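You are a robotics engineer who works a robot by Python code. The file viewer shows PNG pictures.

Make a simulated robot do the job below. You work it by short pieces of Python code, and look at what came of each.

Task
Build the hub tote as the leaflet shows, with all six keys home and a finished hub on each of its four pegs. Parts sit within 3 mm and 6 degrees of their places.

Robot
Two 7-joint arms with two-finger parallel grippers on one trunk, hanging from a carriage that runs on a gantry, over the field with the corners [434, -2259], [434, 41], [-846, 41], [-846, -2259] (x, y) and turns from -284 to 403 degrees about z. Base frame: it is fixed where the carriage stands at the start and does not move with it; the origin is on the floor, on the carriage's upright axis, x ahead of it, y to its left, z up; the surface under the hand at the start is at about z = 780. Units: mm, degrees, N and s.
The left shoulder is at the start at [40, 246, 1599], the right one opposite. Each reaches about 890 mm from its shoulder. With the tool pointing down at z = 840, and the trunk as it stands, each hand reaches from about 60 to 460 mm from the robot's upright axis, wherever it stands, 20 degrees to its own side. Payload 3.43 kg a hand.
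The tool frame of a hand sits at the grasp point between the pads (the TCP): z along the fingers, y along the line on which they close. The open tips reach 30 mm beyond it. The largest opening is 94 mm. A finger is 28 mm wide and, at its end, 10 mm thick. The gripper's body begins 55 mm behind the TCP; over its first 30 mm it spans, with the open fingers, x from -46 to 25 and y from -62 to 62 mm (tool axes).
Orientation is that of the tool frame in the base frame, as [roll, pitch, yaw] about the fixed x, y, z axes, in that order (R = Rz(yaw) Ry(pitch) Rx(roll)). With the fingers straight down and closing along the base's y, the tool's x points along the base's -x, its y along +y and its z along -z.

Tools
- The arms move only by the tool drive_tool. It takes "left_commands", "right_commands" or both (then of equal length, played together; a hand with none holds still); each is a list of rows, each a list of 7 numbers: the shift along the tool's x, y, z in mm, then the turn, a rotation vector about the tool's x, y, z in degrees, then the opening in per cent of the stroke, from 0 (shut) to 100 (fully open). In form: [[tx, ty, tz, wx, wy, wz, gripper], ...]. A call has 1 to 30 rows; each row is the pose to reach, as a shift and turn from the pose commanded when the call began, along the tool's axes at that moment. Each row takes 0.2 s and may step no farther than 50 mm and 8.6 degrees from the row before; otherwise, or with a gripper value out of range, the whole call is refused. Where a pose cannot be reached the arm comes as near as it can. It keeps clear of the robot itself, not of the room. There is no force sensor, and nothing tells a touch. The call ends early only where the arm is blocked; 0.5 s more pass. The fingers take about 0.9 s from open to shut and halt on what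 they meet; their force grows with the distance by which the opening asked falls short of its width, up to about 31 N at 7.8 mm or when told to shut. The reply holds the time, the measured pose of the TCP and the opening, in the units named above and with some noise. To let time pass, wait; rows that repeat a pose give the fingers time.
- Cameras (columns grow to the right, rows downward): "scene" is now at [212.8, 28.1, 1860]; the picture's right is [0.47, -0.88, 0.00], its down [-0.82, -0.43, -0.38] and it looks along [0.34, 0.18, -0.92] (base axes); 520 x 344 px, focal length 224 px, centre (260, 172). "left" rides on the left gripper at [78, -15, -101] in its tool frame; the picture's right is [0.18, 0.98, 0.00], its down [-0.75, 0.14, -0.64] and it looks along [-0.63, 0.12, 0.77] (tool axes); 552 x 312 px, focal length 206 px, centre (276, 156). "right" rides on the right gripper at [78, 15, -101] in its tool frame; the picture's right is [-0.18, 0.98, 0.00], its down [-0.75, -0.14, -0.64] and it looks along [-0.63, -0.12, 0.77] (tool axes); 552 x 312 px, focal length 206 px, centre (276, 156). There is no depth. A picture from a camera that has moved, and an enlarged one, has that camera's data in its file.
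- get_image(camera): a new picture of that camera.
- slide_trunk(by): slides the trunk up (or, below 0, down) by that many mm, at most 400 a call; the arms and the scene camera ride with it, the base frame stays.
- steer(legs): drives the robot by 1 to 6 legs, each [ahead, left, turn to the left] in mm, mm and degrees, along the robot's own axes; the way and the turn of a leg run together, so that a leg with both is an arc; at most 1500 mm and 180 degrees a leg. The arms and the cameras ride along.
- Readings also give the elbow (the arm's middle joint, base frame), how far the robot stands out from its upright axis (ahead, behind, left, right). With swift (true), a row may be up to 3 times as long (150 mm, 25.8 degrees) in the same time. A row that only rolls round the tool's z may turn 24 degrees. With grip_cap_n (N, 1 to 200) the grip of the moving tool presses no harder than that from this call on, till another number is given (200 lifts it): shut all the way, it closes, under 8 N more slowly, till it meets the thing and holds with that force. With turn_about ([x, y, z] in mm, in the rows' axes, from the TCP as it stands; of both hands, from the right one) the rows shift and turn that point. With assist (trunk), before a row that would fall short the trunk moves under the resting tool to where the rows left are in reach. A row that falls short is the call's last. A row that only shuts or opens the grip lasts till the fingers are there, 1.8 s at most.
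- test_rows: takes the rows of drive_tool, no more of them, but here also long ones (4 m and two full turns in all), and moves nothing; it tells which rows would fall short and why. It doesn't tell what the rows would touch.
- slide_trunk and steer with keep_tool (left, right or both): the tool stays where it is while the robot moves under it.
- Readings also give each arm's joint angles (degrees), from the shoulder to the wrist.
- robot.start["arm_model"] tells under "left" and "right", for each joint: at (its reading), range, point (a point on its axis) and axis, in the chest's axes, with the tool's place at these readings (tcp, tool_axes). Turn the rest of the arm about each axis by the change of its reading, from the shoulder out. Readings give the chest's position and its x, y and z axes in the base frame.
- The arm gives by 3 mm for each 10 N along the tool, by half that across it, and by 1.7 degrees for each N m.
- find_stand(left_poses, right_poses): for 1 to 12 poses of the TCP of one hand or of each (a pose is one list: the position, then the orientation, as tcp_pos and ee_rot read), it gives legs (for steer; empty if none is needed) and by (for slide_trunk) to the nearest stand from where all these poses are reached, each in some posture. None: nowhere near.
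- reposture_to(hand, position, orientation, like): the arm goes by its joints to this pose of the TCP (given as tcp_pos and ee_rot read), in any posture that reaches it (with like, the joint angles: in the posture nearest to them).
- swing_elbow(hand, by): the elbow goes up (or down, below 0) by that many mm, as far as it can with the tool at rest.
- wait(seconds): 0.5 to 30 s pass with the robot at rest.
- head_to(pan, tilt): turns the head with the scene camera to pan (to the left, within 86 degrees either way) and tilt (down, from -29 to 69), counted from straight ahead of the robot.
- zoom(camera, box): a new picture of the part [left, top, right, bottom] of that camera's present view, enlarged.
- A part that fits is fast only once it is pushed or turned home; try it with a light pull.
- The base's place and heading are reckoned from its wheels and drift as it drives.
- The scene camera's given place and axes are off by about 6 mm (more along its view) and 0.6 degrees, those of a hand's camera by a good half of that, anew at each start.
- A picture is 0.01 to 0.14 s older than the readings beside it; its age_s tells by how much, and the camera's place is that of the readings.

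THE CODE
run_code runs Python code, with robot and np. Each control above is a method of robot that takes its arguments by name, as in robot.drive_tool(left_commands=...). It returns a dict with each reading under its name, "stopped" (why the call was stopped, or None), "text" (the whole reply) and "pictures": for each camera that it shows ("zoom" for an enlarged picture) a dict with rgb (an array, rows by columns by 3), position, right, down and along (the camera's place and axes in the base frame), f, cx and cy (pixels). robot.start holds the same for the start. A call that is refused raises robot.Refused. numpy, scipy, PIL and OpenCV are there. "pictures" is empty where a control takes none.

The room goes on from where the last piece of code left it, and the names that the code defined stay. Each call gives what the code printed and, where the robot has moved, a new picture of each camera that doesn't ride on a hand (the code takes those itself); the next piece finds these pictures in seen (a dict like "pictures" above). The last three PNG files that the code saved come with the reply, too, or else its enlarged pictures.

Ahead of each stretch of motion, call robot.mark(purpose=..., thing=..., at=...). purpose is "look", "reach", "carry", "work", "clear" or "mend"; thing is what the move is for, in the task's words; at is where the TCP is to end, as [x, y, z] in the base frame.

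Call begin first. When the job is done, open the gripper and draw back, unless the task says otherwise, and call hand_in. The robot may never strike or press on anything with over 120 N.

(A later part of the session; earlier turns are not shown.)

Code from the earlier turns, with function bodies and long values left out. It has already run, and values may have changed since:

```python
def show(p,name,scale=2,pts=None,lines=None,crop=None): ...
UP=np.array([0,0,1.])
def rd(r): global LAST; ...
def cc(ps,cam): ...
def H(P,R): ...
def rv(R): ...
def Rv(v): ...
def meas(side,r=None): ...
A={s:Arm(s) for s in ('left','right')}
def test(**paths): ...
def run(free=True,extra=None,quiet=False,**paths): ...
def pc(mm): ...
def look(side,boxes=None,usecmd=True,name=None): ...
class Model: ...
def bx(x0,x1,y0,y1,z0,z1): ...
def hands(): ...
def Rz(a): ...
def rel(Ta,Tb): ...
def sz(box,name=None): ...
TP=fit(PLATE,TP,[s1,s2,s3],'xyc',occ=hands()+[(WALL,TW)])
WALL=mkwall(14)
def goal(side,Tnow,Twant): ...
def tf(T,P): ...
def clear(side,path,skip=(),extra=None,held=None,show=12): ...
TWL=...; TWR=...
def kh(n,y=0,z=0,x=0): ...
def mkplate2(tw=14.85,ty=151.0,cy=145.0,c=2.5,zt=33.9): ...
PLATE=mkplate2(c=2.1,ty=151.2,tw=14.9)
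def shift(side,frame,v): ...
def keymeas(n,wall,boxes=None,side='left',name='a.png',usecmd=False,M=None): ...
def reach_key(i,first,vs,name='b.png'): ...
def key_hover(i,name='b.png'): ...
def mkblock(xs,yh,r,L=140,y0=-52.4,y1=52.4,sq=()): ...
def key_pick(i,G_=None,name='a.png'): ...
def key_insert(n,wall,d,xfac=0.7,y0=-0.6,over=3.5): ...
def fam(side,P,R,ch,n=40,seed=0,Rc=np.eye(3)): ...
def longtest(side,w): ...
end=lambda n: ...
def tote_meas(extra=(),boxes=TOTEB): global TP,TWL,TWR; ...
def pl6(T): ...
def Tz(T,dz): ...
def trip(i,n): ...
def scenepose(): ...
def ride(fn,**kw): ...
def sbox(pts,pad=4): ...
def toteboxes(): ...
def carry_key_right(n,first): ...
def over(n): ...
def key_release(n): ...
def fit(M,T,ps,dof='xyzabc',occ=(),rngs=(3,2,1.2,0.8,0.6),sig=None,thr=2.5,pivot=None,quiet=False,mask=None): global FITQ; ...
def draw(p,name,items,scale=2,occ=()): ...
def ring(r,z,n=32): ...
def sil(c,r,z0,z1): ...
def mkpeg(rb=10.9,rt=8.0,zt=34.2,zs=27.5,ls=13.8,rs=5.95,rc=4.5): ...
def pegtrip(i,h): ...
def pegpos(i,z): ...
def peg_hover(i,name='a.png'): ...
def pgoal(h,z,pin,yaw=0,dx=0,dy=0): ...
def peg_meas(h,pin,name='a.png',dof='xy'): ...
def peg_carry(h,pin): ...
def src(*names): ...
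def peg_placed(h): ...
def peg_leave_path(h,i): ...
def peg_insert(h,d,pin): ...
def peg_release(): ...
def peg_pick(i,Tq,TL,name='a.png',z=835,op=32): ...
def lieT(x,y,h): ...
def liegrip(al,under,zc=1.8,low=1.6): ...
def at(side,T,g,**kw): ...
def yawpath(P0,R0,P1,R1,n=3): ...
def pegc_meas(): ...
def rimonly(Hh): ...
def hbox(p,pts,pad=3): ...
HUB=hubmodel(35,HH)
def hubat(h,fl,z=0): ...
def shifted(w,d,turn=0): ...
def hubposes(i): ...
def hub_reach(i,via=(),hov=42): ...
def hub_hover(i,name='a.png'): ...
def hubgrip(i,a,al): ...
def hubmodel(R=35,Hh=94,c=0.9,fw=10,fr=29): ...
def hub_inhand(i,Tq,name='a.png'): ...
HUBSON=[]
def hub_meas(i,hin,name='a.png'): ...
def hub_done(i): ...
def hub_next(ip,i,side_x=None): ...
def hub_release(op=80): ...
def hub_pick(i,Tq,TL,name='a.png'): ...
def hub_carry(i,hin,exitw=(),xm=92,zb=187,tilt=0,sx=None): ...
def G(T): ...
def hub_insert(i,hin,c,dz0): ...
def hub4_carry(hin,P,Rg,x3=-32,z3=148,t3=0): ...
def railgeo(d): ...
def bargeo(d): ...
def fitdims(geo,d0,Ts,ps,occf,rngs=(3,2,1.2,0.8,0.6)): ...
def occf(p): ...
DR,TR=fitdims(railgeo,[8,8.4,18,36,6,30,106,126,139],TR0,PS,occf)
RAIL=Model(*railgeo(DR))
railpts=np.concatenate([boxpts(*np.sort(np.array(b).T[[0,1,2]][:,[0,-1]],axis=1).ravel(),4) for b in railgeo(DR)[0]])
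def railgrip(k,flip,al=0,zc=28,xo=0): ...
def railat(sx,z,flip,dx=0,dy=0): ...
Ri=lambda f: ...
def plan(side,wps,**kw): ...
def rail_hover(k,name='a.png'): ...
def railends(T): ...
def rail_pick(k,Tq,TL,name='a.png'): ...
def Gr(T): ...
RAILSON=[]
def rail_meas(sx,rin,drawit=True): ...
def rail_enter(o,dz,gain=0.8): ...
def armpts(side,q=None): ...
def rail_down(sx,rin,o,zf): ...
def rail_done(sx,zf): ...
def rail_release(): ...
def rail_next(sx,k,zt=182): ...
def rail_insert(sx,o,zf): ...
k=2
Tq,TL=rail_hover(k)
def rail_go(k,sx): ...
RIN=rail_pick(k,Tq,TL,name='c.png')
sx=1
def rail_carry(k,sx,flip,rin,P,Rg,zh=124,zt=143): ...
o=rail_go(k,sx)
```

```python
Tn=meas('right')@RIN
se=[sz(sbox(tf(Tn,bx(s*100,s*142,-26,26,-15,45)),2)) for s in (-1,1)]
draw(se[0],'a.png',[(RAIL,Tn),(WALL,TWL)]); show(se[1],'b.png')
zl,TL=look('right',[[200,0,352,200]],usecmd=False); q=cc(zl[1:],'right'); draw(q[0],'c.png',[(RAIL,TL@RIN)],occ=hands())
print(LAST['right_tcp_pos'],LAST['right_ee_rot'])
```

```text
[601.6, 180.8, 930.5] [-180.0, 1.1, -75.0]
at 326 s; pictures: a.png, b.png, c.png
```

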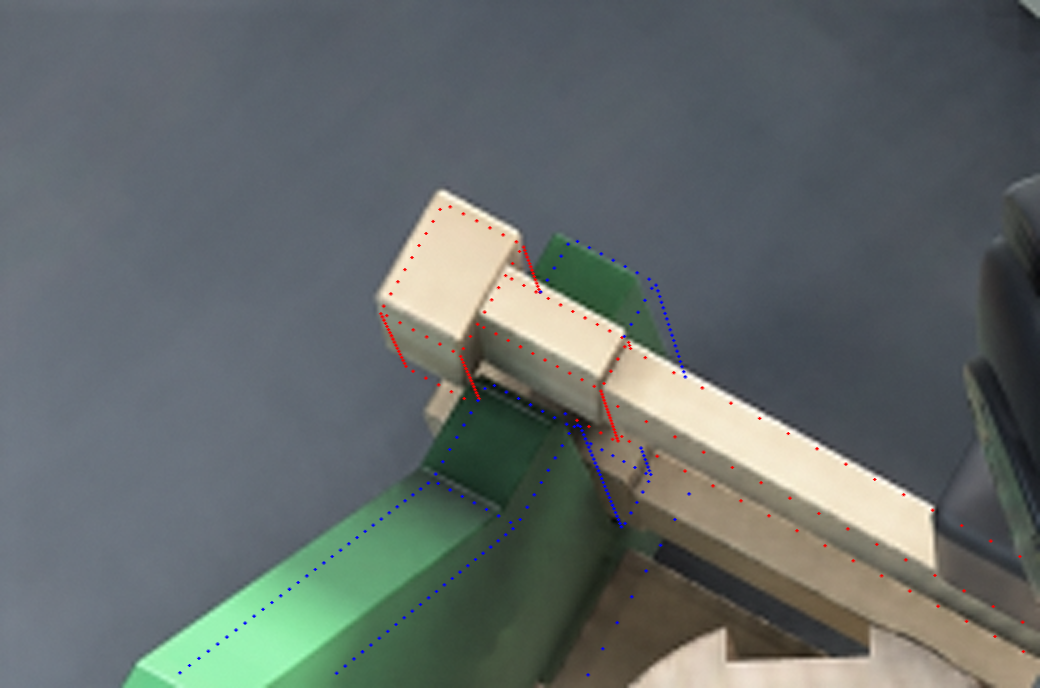

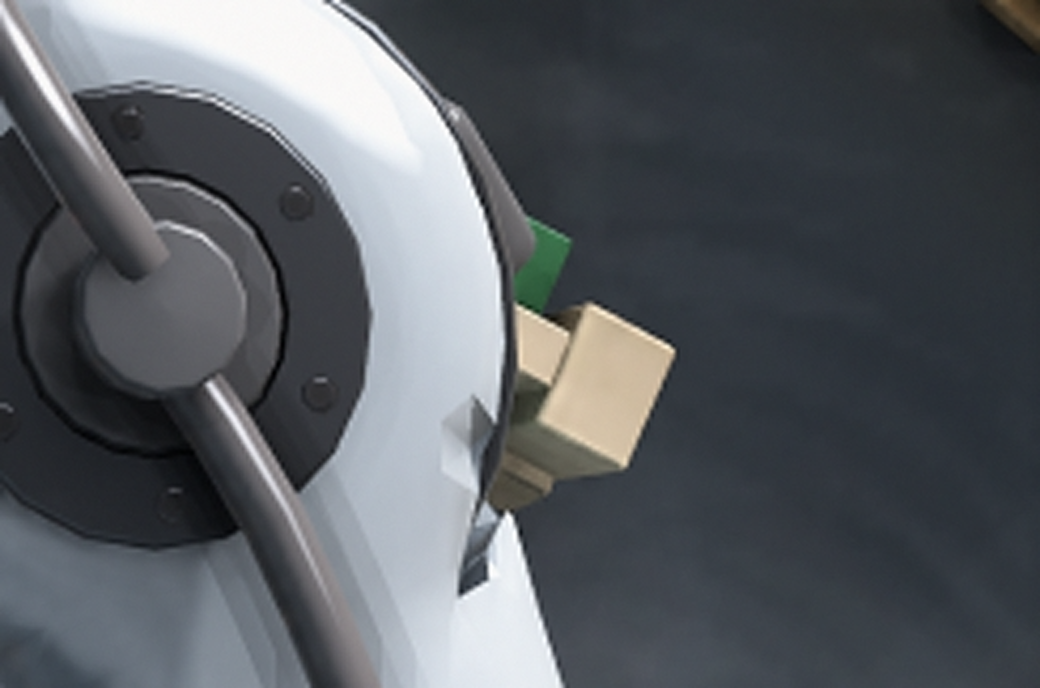

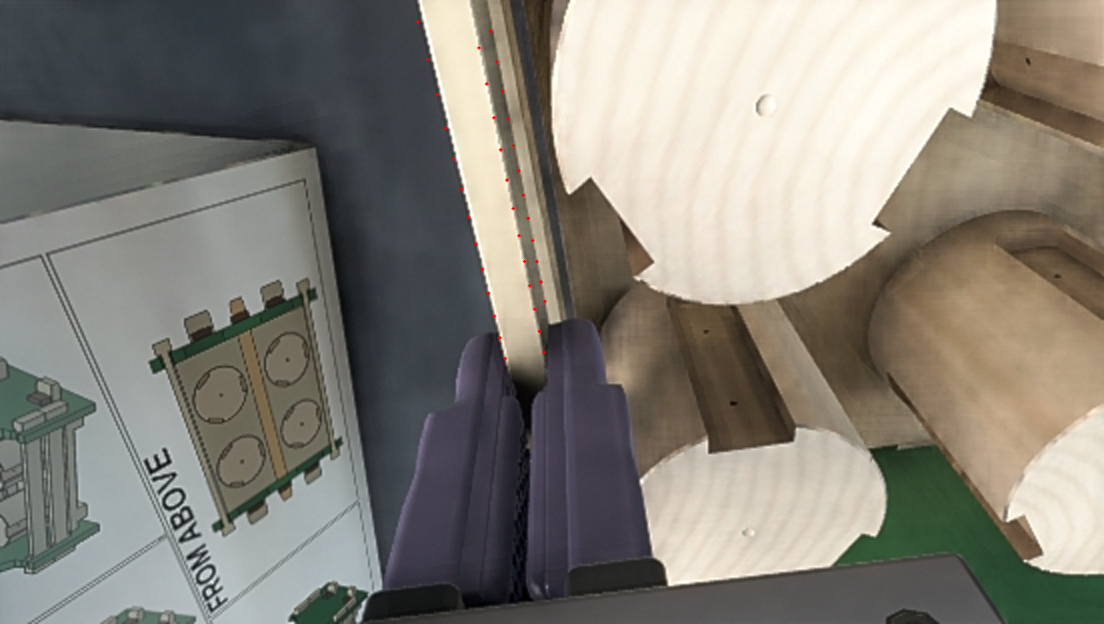

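```python
CAMOCC=lambda: [(Model([bx(64,100,-4,34,-125,-88)],[((0,0,0),(0,0,1))]),A['right'].T)]
Wl=fit(WALL,TWL@H((0,0,0),Rv([-1.2,0,0])),[se[0]],'xya',occ=[(RAIL,Tn)],rngs=(2,1.2,0.8,0.5),mask=lambda P:P[:,2]>60); print('wall L',rel(TP,Wl))
for b0 in (2,4,6):
    T0=Tn@H((0,0,28),Rv([0,b0,0]))@H((0,0,-28),np.eye(3))
    T=fit(RAIL,T0,se+q,'xyzbc',occ=CAMOCC()+[(WALL,Wl),(WALL,TWR)],rngs=(2,1.2,0.7,0.5),sig=[1,1,1,5,1],pivot=(0,0,28),mask=lambda P:(abs(P[:,0])>103)|((P[:,0]>15)&(P[:,0]<80)),quiet=True)
    print(b0,rel(Tn,T),FITQ,'ends in plate frame',tf(np.linalg.inv(TP)@T,[(-125.8,0,0),(125.8,0,0)]).round(1).tolist())
draw(se[0],'a.png',[(RAIL,T),(WALL,Wl)]); draw(se[1],'b.png',[(RAIL,T),(WALL,TWR)]);
```

```text
fit xya [-0.59 -0.63 -0.55] sd [0.07 0.28 0.11] n 127 med 0.19
wall L (array([ -1.04, 117.39,   0.01]), array([-1.68, -0.  ,  0.14]))
2 (array([-2.15, -0.2 ,  0.99]), array([0.  , 4.02, 0.  ])) (239, 0.13633286829092112) ends in plate frame [[95.9, 127.6, 118.1], [96.9, -123.1, 96.8]]
4 (array([-2.15, -0.2 ,  0.99]), array([0.  , 4.03, 0.  ])) (239, 0.1359702726741208) ends in plate frame [[95.9, 127.6, 118.2], [96.9, -123.1, 96.8]]
6 (array([-2.15, -0.2 ,  0.99]), array([0.  , 4.03, 0.  ])) (239, 0.13542376397087522) ends in plate frame [[95.9, 127.6, 118.2], [96.9, -123.1, 96.8]]
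at 326 s; pictures: a.png, b.png
```

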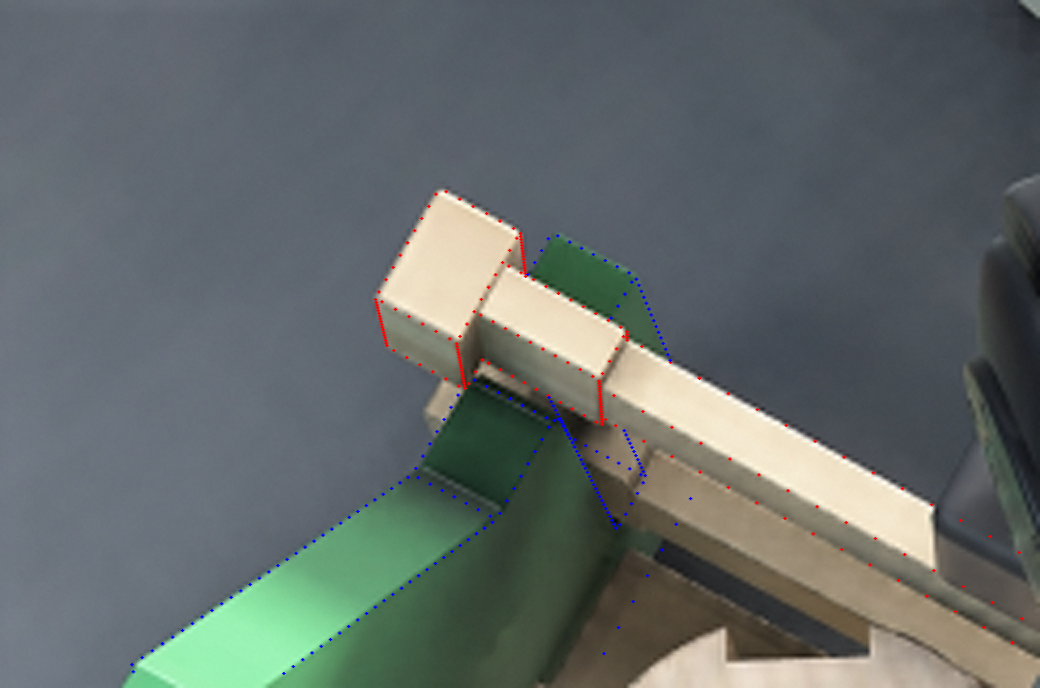

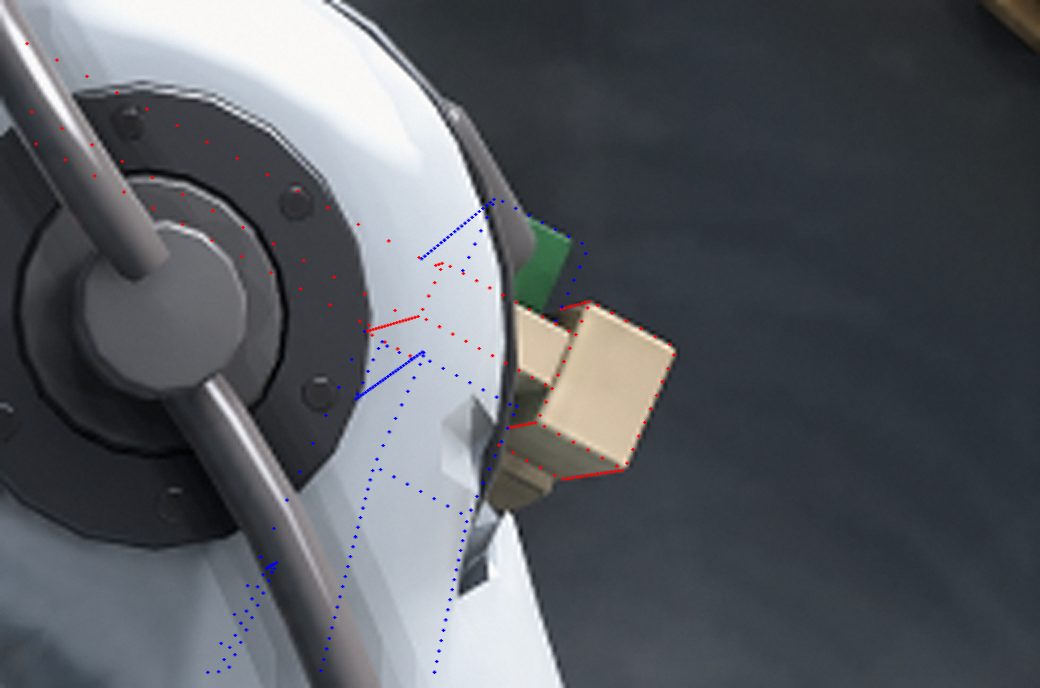

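```python
RIN=np.linalg.inv(meas('right'))@T
robot.mark(purpose='mend',thing='upper rail',at=[float(v) for v in Gr(railat(sx,124,False))[0]])
run(right=plan('right',[Gr(railat(sx,124,False,dy=0.3))],v=5,acc=5,w=2),free=True)
def rail_meas(sx,rin,drawit=True,dof='xybc'):
    global TWL,TWR
    Tn=A['right'].T@rin; Tn[2,3]=(Tn[2,3]+(meas('right')@rin)[2,3])/2
    se=[sz(sbox(tf(Tn,bx(s*100,s*142,-26,26,-15,38)),2)) for s in (-1,1)]; cam=CAMOCC()
    T=fit(RAIL,Tn,se,dof,occ=cam+[(WALL,TWL),(WALL,TWR)],rngs=(2,1.2,0.7,0.5),sig=[2,2,0.4,1][:len(dof)],mask=lambda P:abs(P[:,0])>103,quiet=True,pivot=(0,0,28)); f0=FITQ
    out=[]
    for p,W,sy in zip(se,(TWL,TWR),(1,-1)):
        mk=(lambda P:P[:,2]>90) if (sy>0 or sx<0) else (lambda P:(P[:,2]>112)&(P[:,0]>100)&(P[:,1]<0))
        Wn=fit(WALL,W,[p],'xy',occ=cam+[(RAIL,T)]+[(RAIL,X) for X in RAILSON]+[(PLATE,TP)],rngs=(2.5,1.5,0.8,0.5),sig=[0.7,1.5],mask=mk,quiet=True)
        e=tf(np.linalg.inv(Wn)@T,[(-sy*118,0,0),(-sy*DR[7],0,0)]); out.append((e[0,0]-sx*96,sy*e[1,1]-7,(np.linalg.inv(TP)@T@[-sy*DR[7],0,0,1])[2]))
        print(' wall',rel(W,Wn)[0][:2],FITQ[0],end=';')
        if drawit: draw(p,'ab'[sy<0]+'.png',[(RAIL,T),(WALL,Wn)],occ=cam)
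    out=np.array(out); print('\n rail fit',rel(Tn,T),f0,'| lateral L,R',out[:,0].round(2),'head gap L,R',out[:,1].round(2),'z',out[:,2].round(1))
    return out
o=rail_meas(sx,RIN)
s=sz(sbox(tf(TP,bx(-116,116,-140,140,0,170)),2)); draw(s,'c.png',[(WALL,TWL),(WALL,TWR)],occ=hands()+[(PLATE,TP)]);
```

```text
right n 9 cmd [600.8 182.9 947.2] dev [ 0.6 -0.  -1.1] [ 0.1  -0.08 -0.16] w 7.0 q [7.8, -5.8, -49.1, 86.0, -1.8, -98.3, -38.6] chz 1460.6
 wall [-0.29  0.09] 101; wall [-0.48 -0.01] 7;
 rail fit (array([0.57, 0.11, 0.  ]), array([ 0.  ,  0.63, -0.09])) (296, 0.14873012605872976) | lateral L,R [1.32 0.09] head gap L,R [0.85 1.26] z [124.8 122.1]
at 328 s; pictures: scene, a.png, b.png, c.png
```

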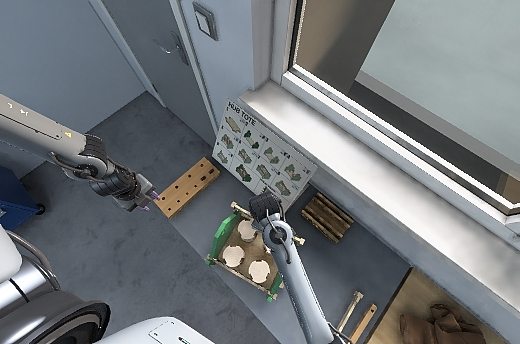

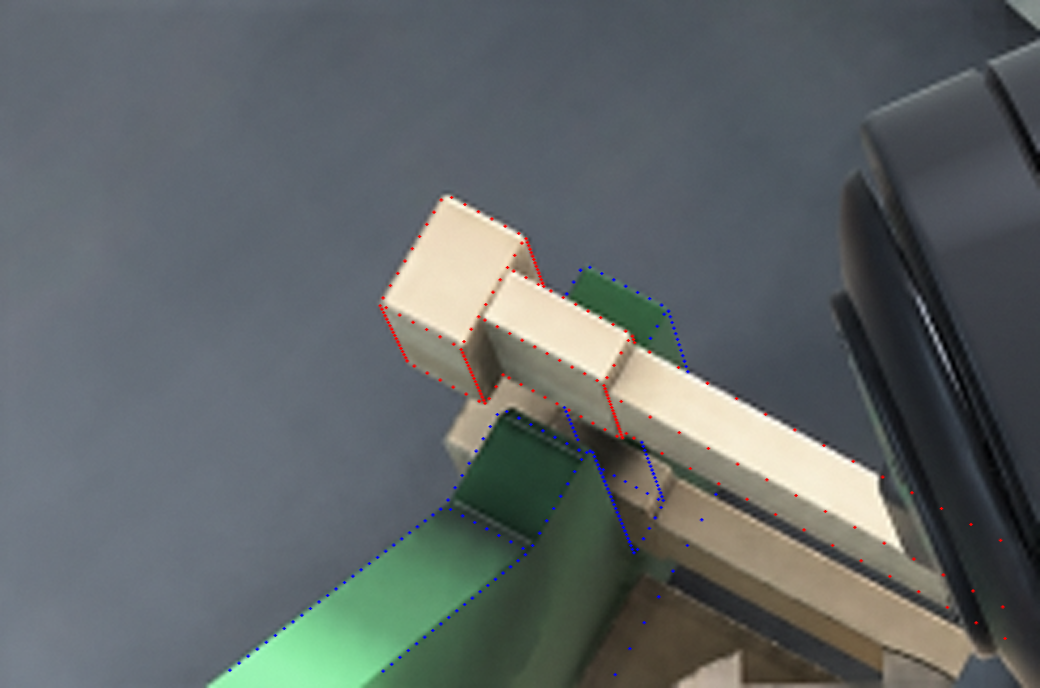

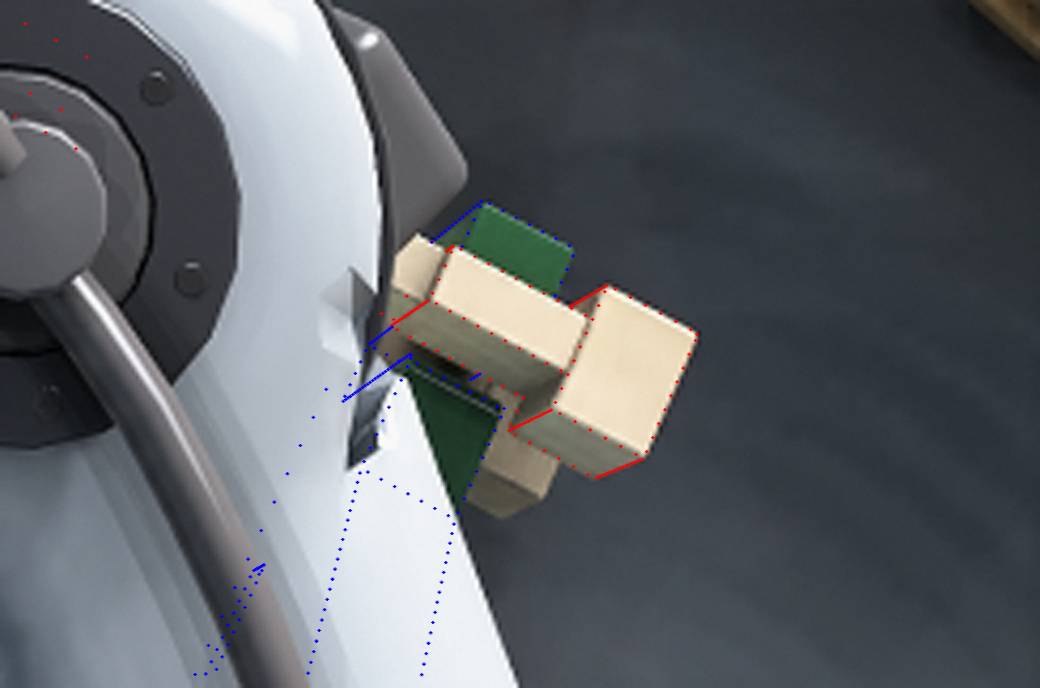

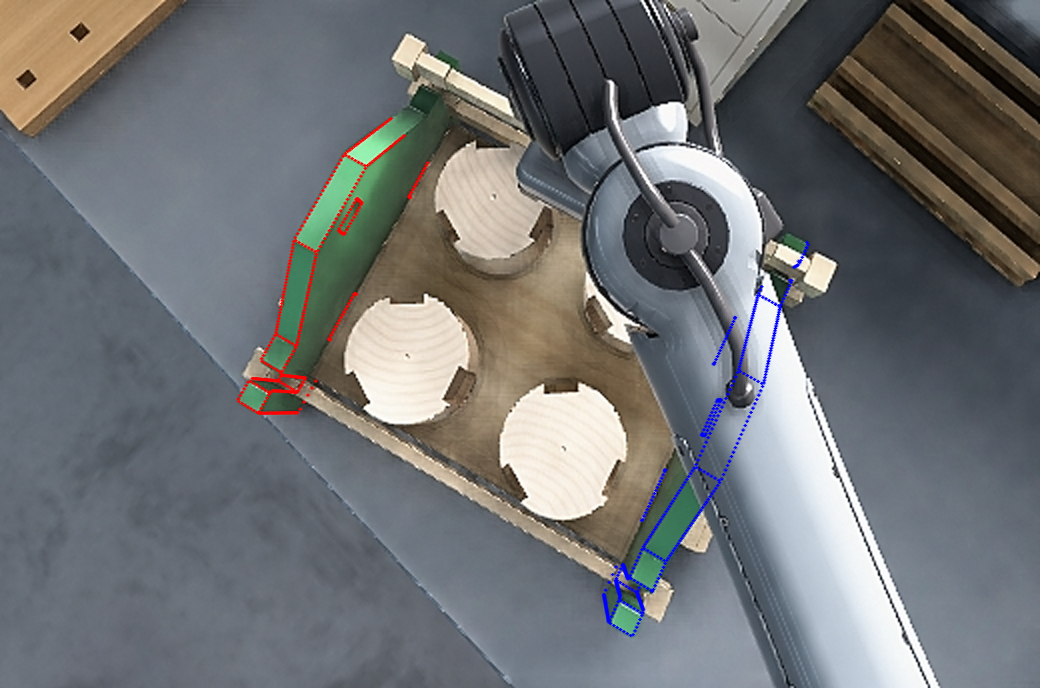

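```python
def rail_adjust(o,zt,gain=0.8,pitch=0.7,by=0.0):
    yaw=np.degrees((o[0,0]-o[1,0])/236); pt=np.degrees((o[0,2]-o[1,2])/251.6)*pitch
    c=np.array([-o[:,0].mean()*gain,(o[1,1]-o[0,1])/2*gain+by,zt-o[:,2].mean()]); Tn=A['right'].T@RIN
    Rw=Rz(yaw*gain)@Rv(-TP[:3,0]*pt); Tw=H(Tn[:3,3]+TP[:3,:3]@c,Rw@Tn[:3,:3])
    run(right=plan('right',[goal('right',Tn,Tw)],v=4,acc=4),free=False)
robot.mark(purpose='carry',thing='upper rail',at=[float(v) for v in Gr(railat(sx,76,False))[0]])
rail_adjust(o,120.3)
o=rail_meas(sx,RIN)
```

```text
right n 2 cmd [600.2 183.2 944. ] dev [-1.4 -0.3  0.8] [ 0.16 -0.16  0.11] w 7.0 q [8.0, -5.5, -49.7, 85.7, -1.9, -98.1, -38.4] chz 1460.6
 wall [ 0.47 -0.24] 92; wall [-0.56 -0.03] 7;
 rail fit (array([ 1.4 , -0.74,  0.  ]), array([-0.  ,  0.43,  0.14])) (283, 0.13691210661482922) | lateral L,R [-1.83 -0.27] head gap L,R [0.51 1.91] z [121.2 121.3]
at 329 s; pictures: scene, a.png, b.png
```

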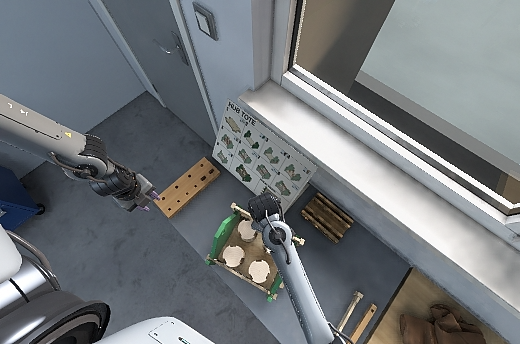

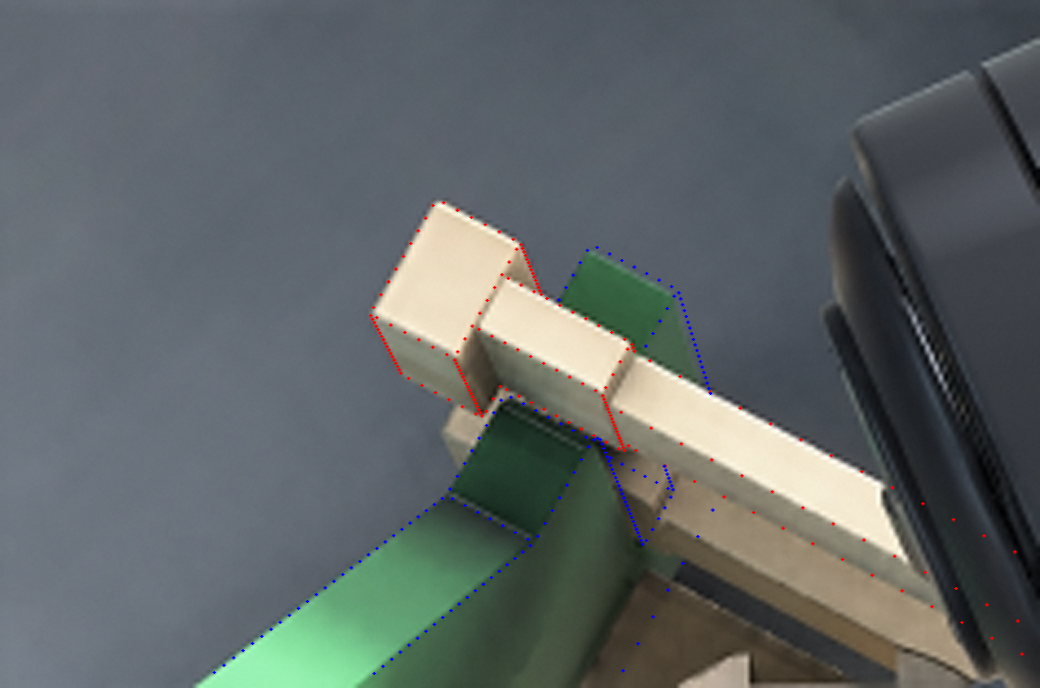

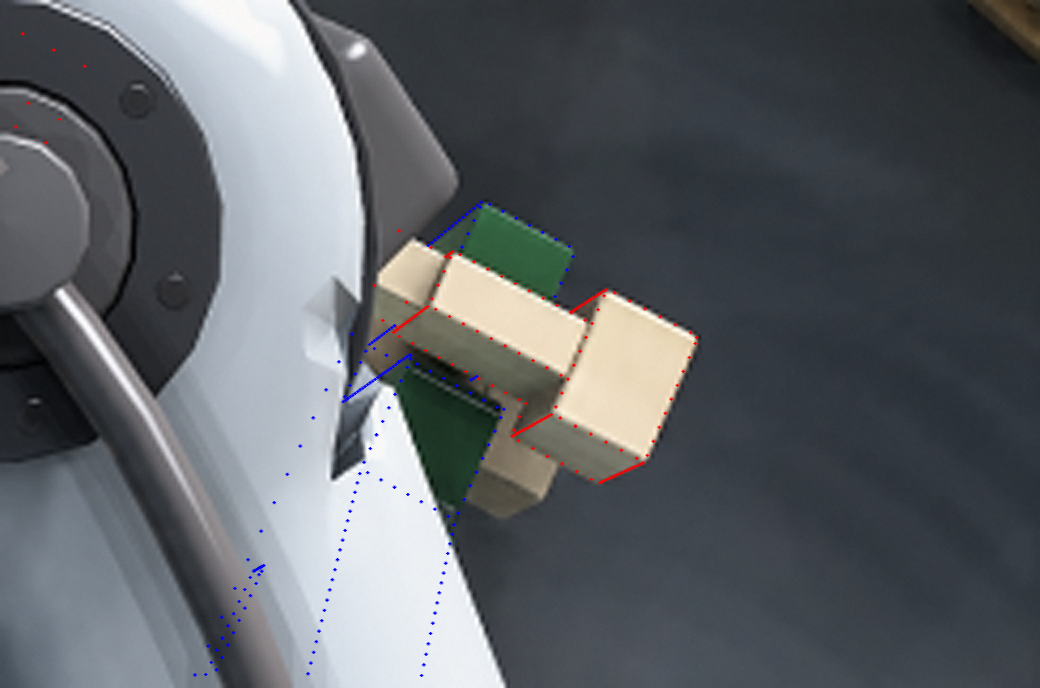

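```python
def rail_enter(o,zt,gain=0.8,by=0.0,v=4):
    yaw=np.degrees((o[0,0]-o[1,0])/236); c=np.array([-o[:,0].mean()*gain*0.8,(o[1,1]-o[0,1])/2*gain+by,0]); P=A['right'].P; R=Rz(yaw*gain)@A['right'].R; dz=o[:,2].mean()-zt
    P1=P+TP[:3,:3]@(c+[0,0,-0.7]); P2=P+TP[:3,:3]@(c+[0,0,-dz]); n=int(np.ceil(dz/v))
    run(right=[(H(P1,R),0)]+[(H(P1+(P2-P1)*(j+1)/n,R),0) for j in range(n)],free=False)
rail_enter(o,114.5,by=0.25)
o=rail_meas(sx,RIN)
```

```text
right n 3 cmd [600.6 184.2 937.2] dev [ 0.1 -0.6  0.7] [ 0.38 -0.21  0.12] w 7.0 q [8.1, -5.8, -49.6, 84.4, -1.8, -96.9, -38.2] chz 1460.6
 wall [-0.33  0.15] 107; wall [-0.56  0.05] 7;
 rail fit (array([ 0.9 , -0.09,  0.  ]), array([-0.  ,  0.55,  0.11])) (293, 0.14661244617899138) | lateral L,R [0.98 0.36] head gap L,R [1.43 0.68] z [114.6 114.2]
at 330 s; pictures: scene, a.png, b.png
```

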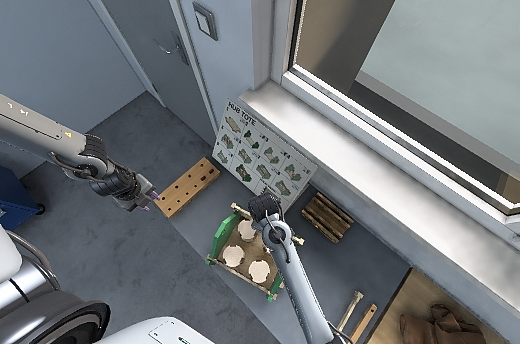

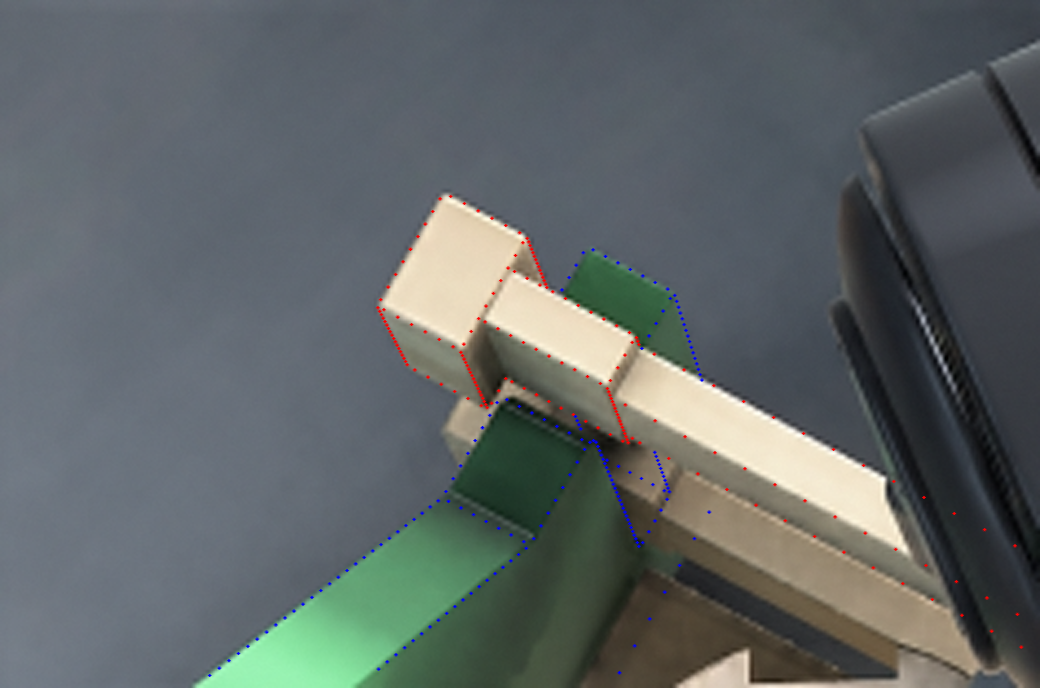

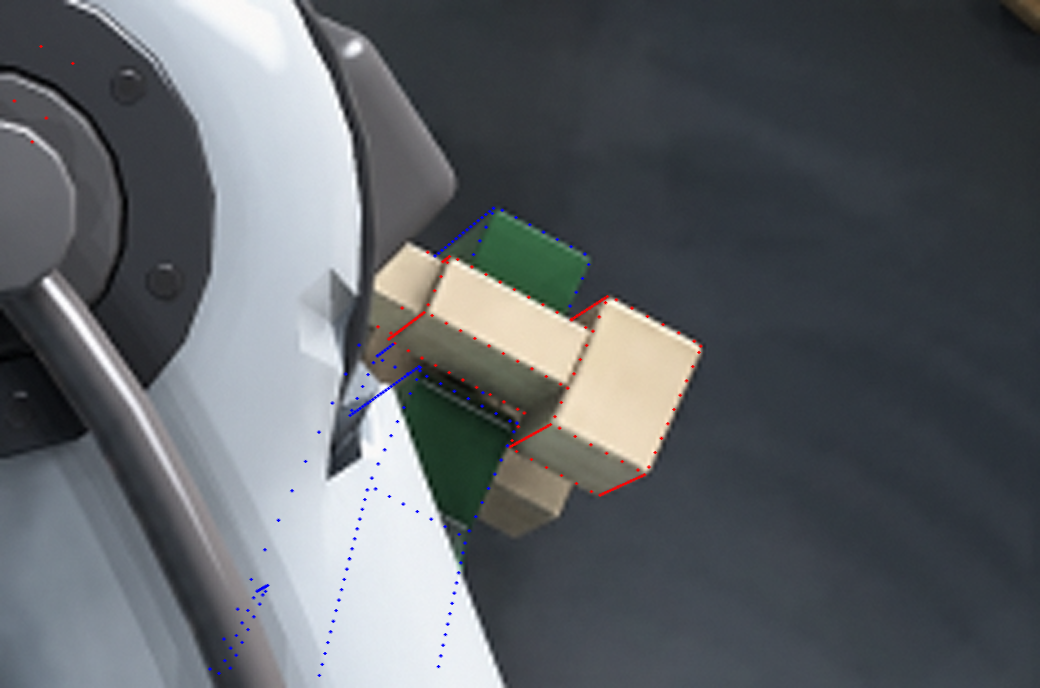

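```python
rail_enter(o,103,gain=0.5,v=6); dev=LAST['right_tcp_pos'][2]-A['right'].P[2]
o=rail_meas(sx,RIN,drawit=False); assert dev<1.9 and abs(o[0,2]-o[1,2])<2.5
o=rail_down(sx,RIN,o,75.8)
```

```text
right n 3 cmd [600.4 183.9 925.8] dev [-0.2  0.5 -0.1] [ 0.18 -0.26 -0.05] w 7.0 q [8.2, -5.8, -49.9, 82.5, -1.8, -95.2, -37.8] chz 1460.6
 wall [-0.59  0.2 ] 105; wall [-0.54 -0.  ] 9;
 rail fit (array([ 0.69, -0.25,  0.  ]), array([-0.  ,  0.54, -0.08])) (261, 0.14241651763448548) | lateral L,R [ 1.05 -0.33] head gap L,R [1.38 0.62] z [102.8 102.4]
every row is in reach
right n 4 cmd [600.3 183.7 906. ] dev [ 0.6  0.3 -0.5] [ 0.18 -0.26 -0.05] w 7.0 q [8.4, -5.9, -50.0, 78.9, -1.8, -91.9, -37.6] chz 1460.6
right n 3 cmd [600.3 183.7 896.7] dev [-0.1  0.2  3.2] [ 0.13 -0.06  0.04] w 7.0 q [8.5, -6.1, -50.0, 77.6, -1.9, -90.8, -37.7] chz 1460.8
went -25.8 of -26.8
 wall [0.57 0.05] 126; wall [0.14 0.11] 12;
 rail fit (array([0.89, 0.33, 0.  ]), array([0.  , 0.73, 0.  ])) (177, 0.15981451425011797) | lateral L,R [ 0.09 -0.47] head gap L,R [1.06 1.19] z [75.8 74.5]
at 333 s; pictures: scene, a.png, b.png
```

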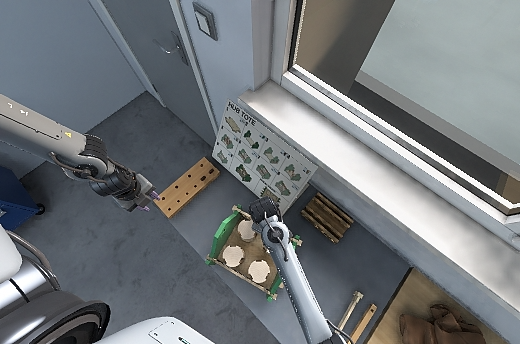

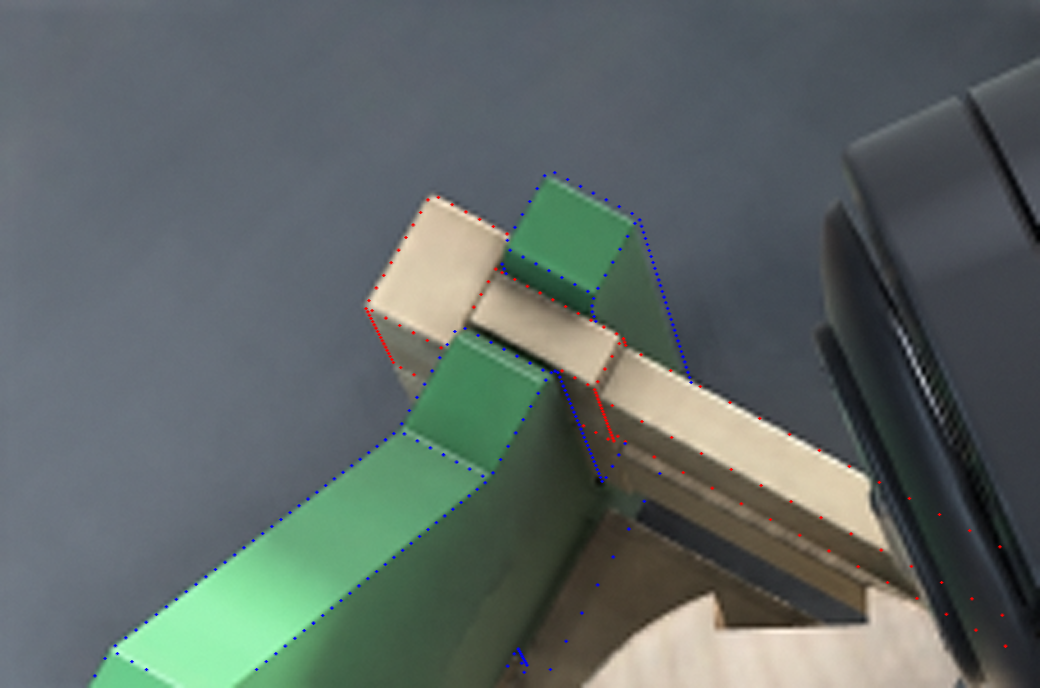

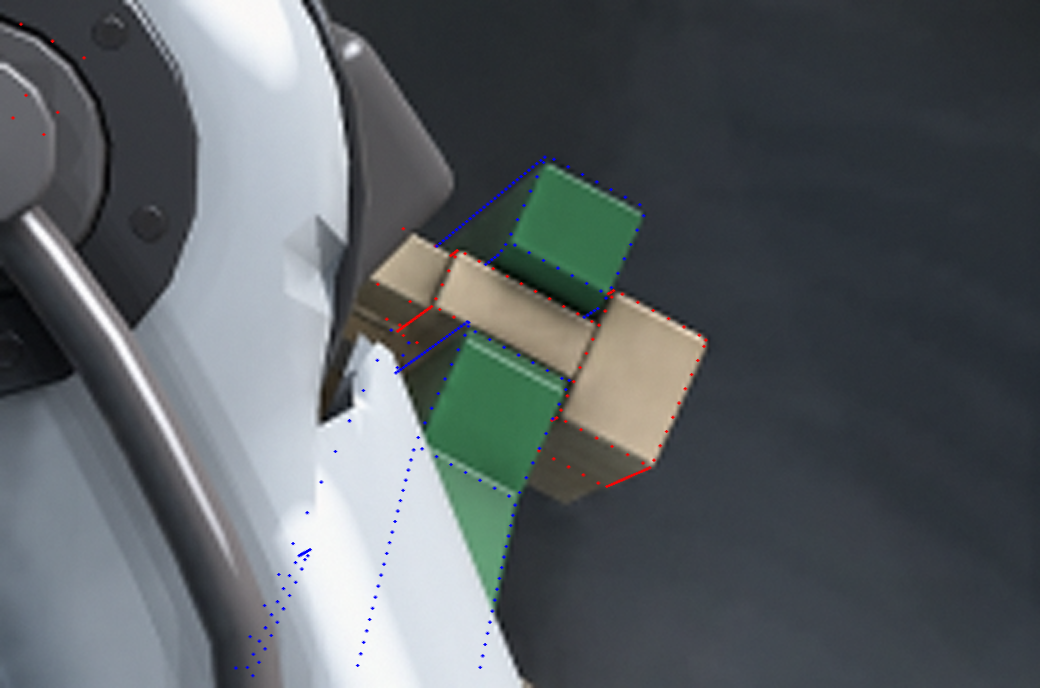

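```python
rail_done(1,76); k=3
g0=A['right'].g; A['right'].g=pc(14); pl=rail_next(1,k); m=clear('right',pl,show=25); ok=test(right=pl); A['right'].g=g0
assert ok and m>0.2
rail_release()
robot.mark(purpose='reach',thing='upper rail',at=[float(v) for v in railgrip(k,False)[:3,3]])
run(right=rail_next(1,k))
Tq,TL=rail_hover(k)
BARV=cc(look('right',[[276,0,552,200]])[0][1:],'right')
ss=tote_meas(boxes=toteboxes(),extra=[(HUB(s,T),T) for T in HUBSON]+[(RAIL,T) for T in RAILSON])
s=sz(sbox(tf(TP,bx(-116,116,-140,140,0,170)),2),'b.png')
```

```text
clear(22 rows): fing-railon3 3@1, fing-hubd 6@1, fing-hubb 9@2, fing-rail3 17@22, fing-wallR 17@8, fing-railon1 19@1
test: every row is in reach
right n 2 cmd [600.3 183.7 898.9] dev [ 0.   1.3 -0. ] [ 0.13 -0.06  0.04] w 14.0 q [8.5, -6.1, -49.9, 77.5, -2.0, -90.7, -37.7] chz 1460.5
right n 22 cmd [ 522.6 -228.9  856. ] dev [-0.1 -0.2 -0.9] [0.1  0.01 0.03] w 26.0 q [-41.8, 5.7, 12.0, 112.4, -34.7, -68.2, -141.8] chz 1460.7
fit yc [0.24 0.03] sd [0.04 0.05] n 84 med 0.06
plate moved (array([-0.14, -0.02,  0.  ]), array([0.  , 0.  , 0.01]))
  wall (array([ -0.36, 118.12,   0.  ]), array([ 0.08, -0.  ,  0.16]))
  wall (array([   0.5 , -117.48,    0.  ]), array([ 0.06, -0.  ,  0.09]))
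at 338 s; pictures: scene, a.png, b.png
```

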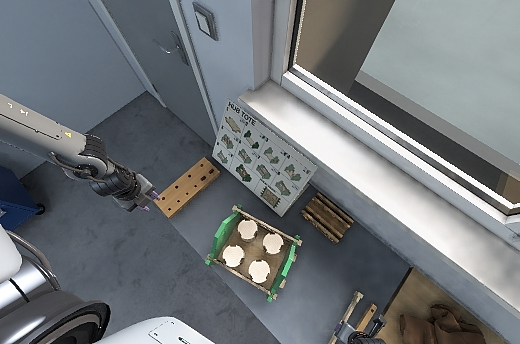

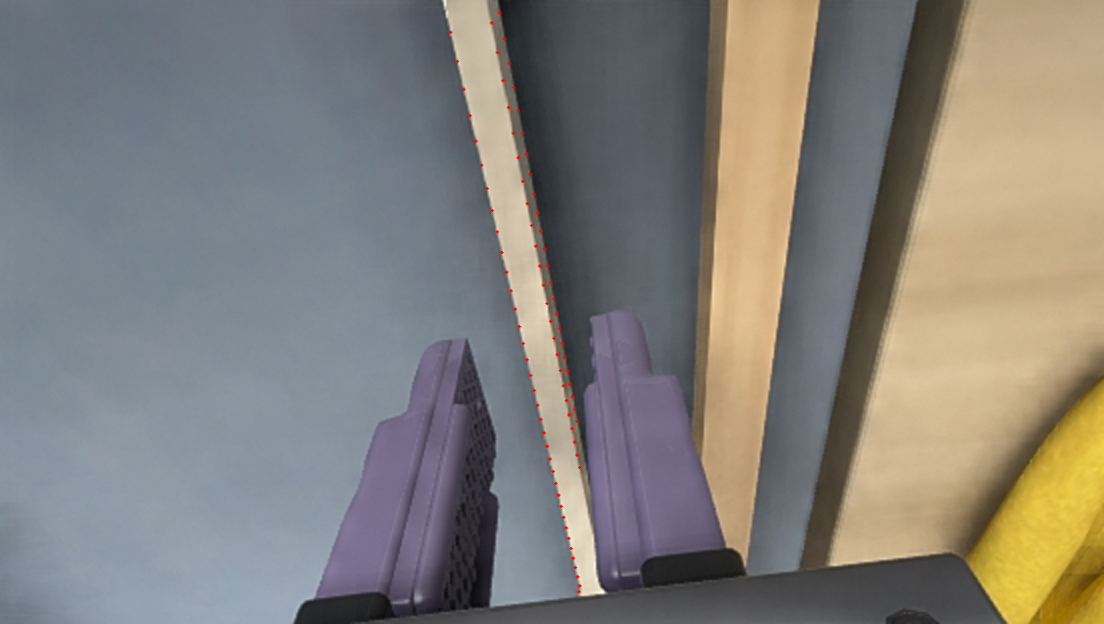

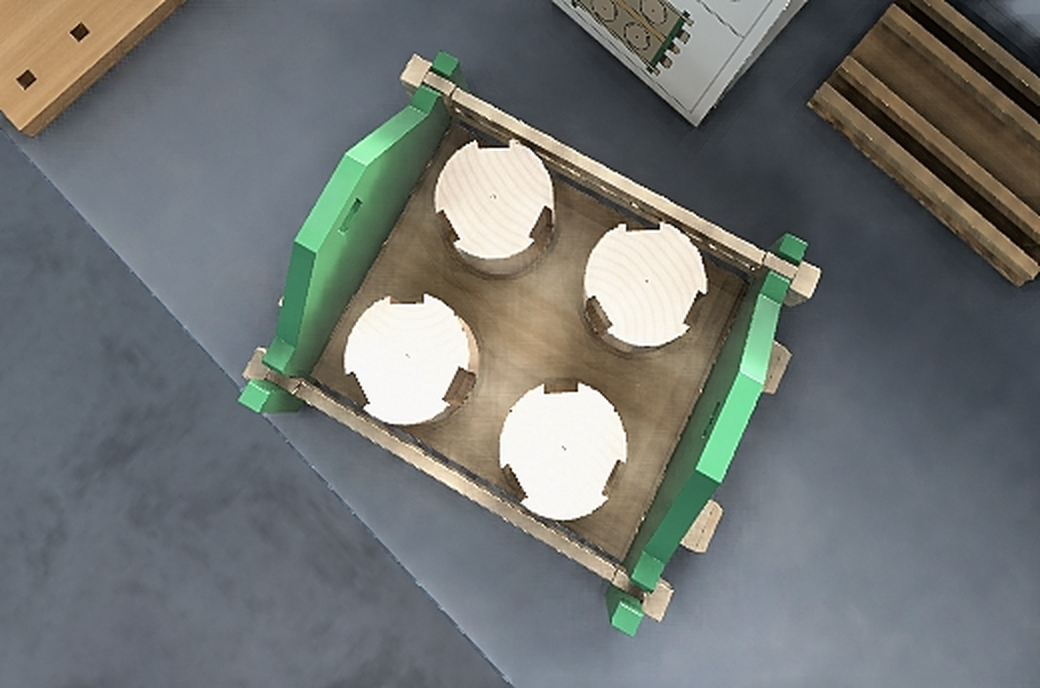

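```python
RIN=rail_pick(k,Tq,TL,name='c.png'); sx=-1
P=A['right'].P; w2=rail_carry(k,sx,False,RIN,P,A['right'].R,zh=122.5,zt=143)
w2[-2]=Gr(railat(sx,143,False,dy=-4)); w2[-1]=Gr(railat(sx,122.5,False,dy=-0.3))
pl=plan('right',w2,v=[22,36,36,36,10],blend=[30,25,30,7,0],acc=10,w=7); m=clear('right',pl[:-3],held=tf(RIN,railpts),show=28,skip=[('bench','held')]); assert m>10 and test(right=pl)
r=longtest('right',w2+[Gr(railat(sx,73,False))]); assert r.startswith('every'),r
robot.mark(purpose='carry',thing='upper rail',at=[float(v) for v in Gr(railat(sx,76,False))[0]])
run(right=pl); o=rail_meas(sx,RIN)
```

```text
right n 5 cmd [ 522.7 -228.6  824.5] dev [ 0.9 -0.4 -0.7] [0.1  0.01 0.03] w 26.0 q [-40.3, 10.0, 6.8, 106.2, -28.1, -63.7, -142.4] chz 1460.7
right n 1 cmd [ 522.7 -228.6  824.5] dev [ 1.  -0.2 -0.7] [0.1  0.01 0.03] w 7.0 q [-40.3, 10.0, 6.8, 106.2, -28.1, -63.7, -142.4] chz 1460.7
fit xyc [-0.33  0.04  0.09] sd [0.05 0.25 0.13] n 119 med 0.13
fit yc [ 0.6  -0.06] sd [0.13 0.15] n 39 med 0.07
in hand (array([-1.43, -0.09, -0.09]), array([-0.07, -0.04,  0.04]))
clear(24 rows): held-hubc 16@23, held-huba 16@20, fing-bench 17@1, held-wallR 23@16, held-wallL 24@24, held-bar 25@1, fing-bar 27@1
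test: every row is in reach
right n 27 cmd [415.5 131.5 946.4] dev [1.  0.3 0.4] [-0.13 -0.06  0.03] w 7.0 q [-3.8, 8.6, -69.6, 106.7, -5.0, -97.3, -15.1] chz 1460.7
 wall [0.06 0.01] 83; wall [-0.15 -0.14] 66;
 rail fit (array([ 1.09, -0.35,  0.  ]), array([0.  , 0.44, 0.1 ])) (266, 0.1347441190944908) | lateral L,R [-0.   -0.23] head gap L,R [0.26 1.71] z [123.7 121.8]
at 346 s; pictures: scene, c.png, a.png, b.png
```

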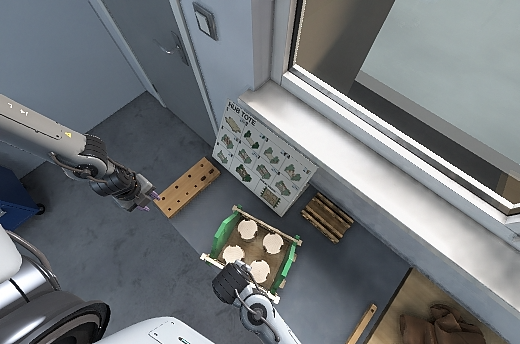

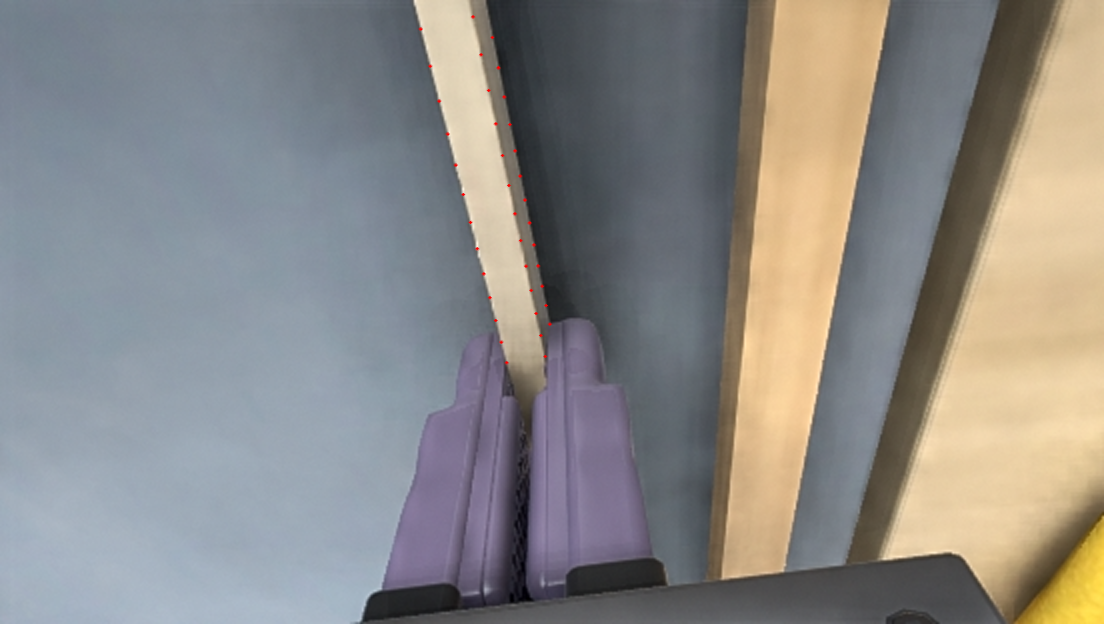

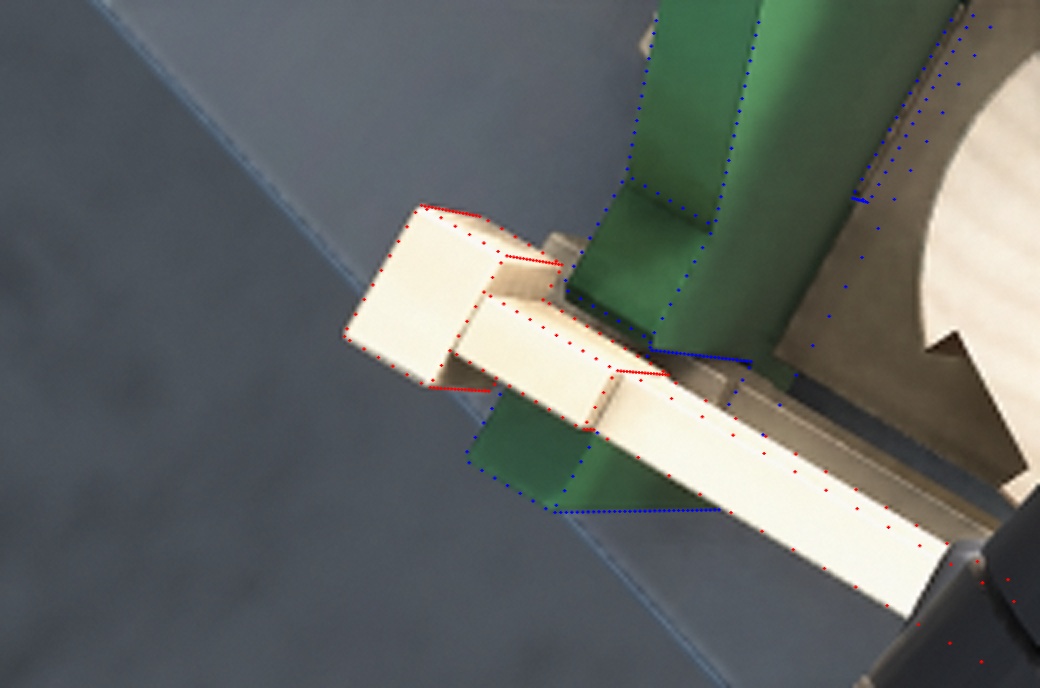

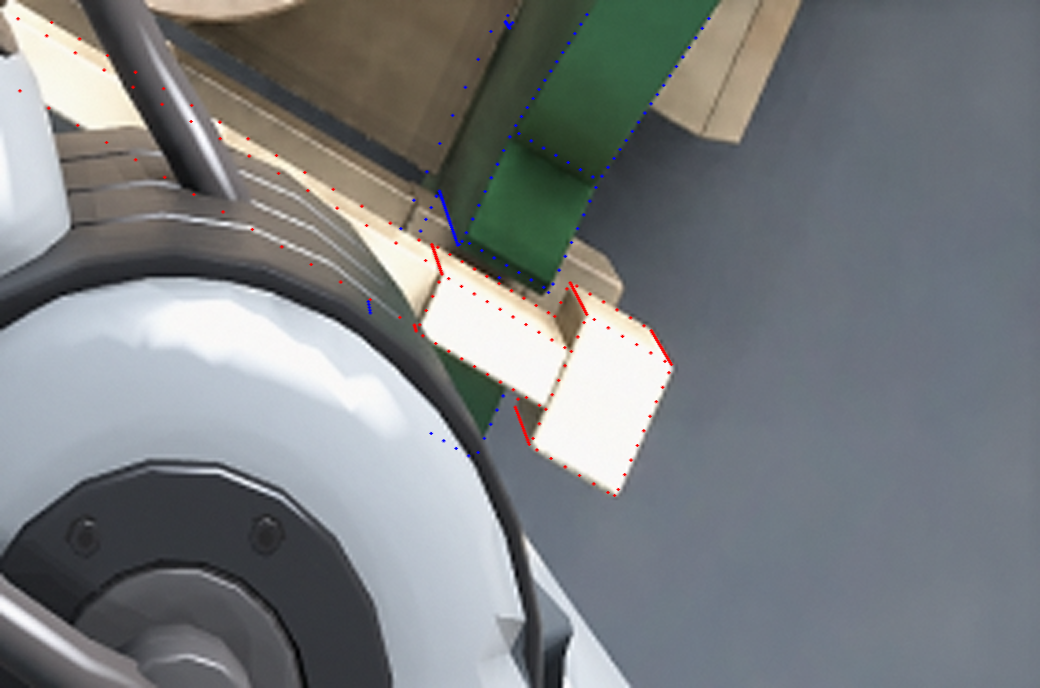

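```python
rail_enter(o,114.5,gain=0.75)
o=rail_meas(sx,RIN)
```

```text
right n 4 cmd [415.5 132.1 938.2] dev [-0.5  0.4  0.2] [-0.12 -0.06 -0.01] w 7.0 q [-3.6, 8.6, -69.7, 105.2, -5.0, -95.9, -15.0] chz 1460.7
 wall [0.22 0.17] 92; wall [-1.63  0.08] 76;
 rail fit (array([ 0.81, -0.07,  0.  ]), array([0.  , 0.33, 0.05])) (280, 0.14829939803545247) | lateral L,R [0.2  1.58] head gap L,R [0.91 1.13] z [115.1 113.7]
at 347 s; pictures: scene, a.png, b.png
```

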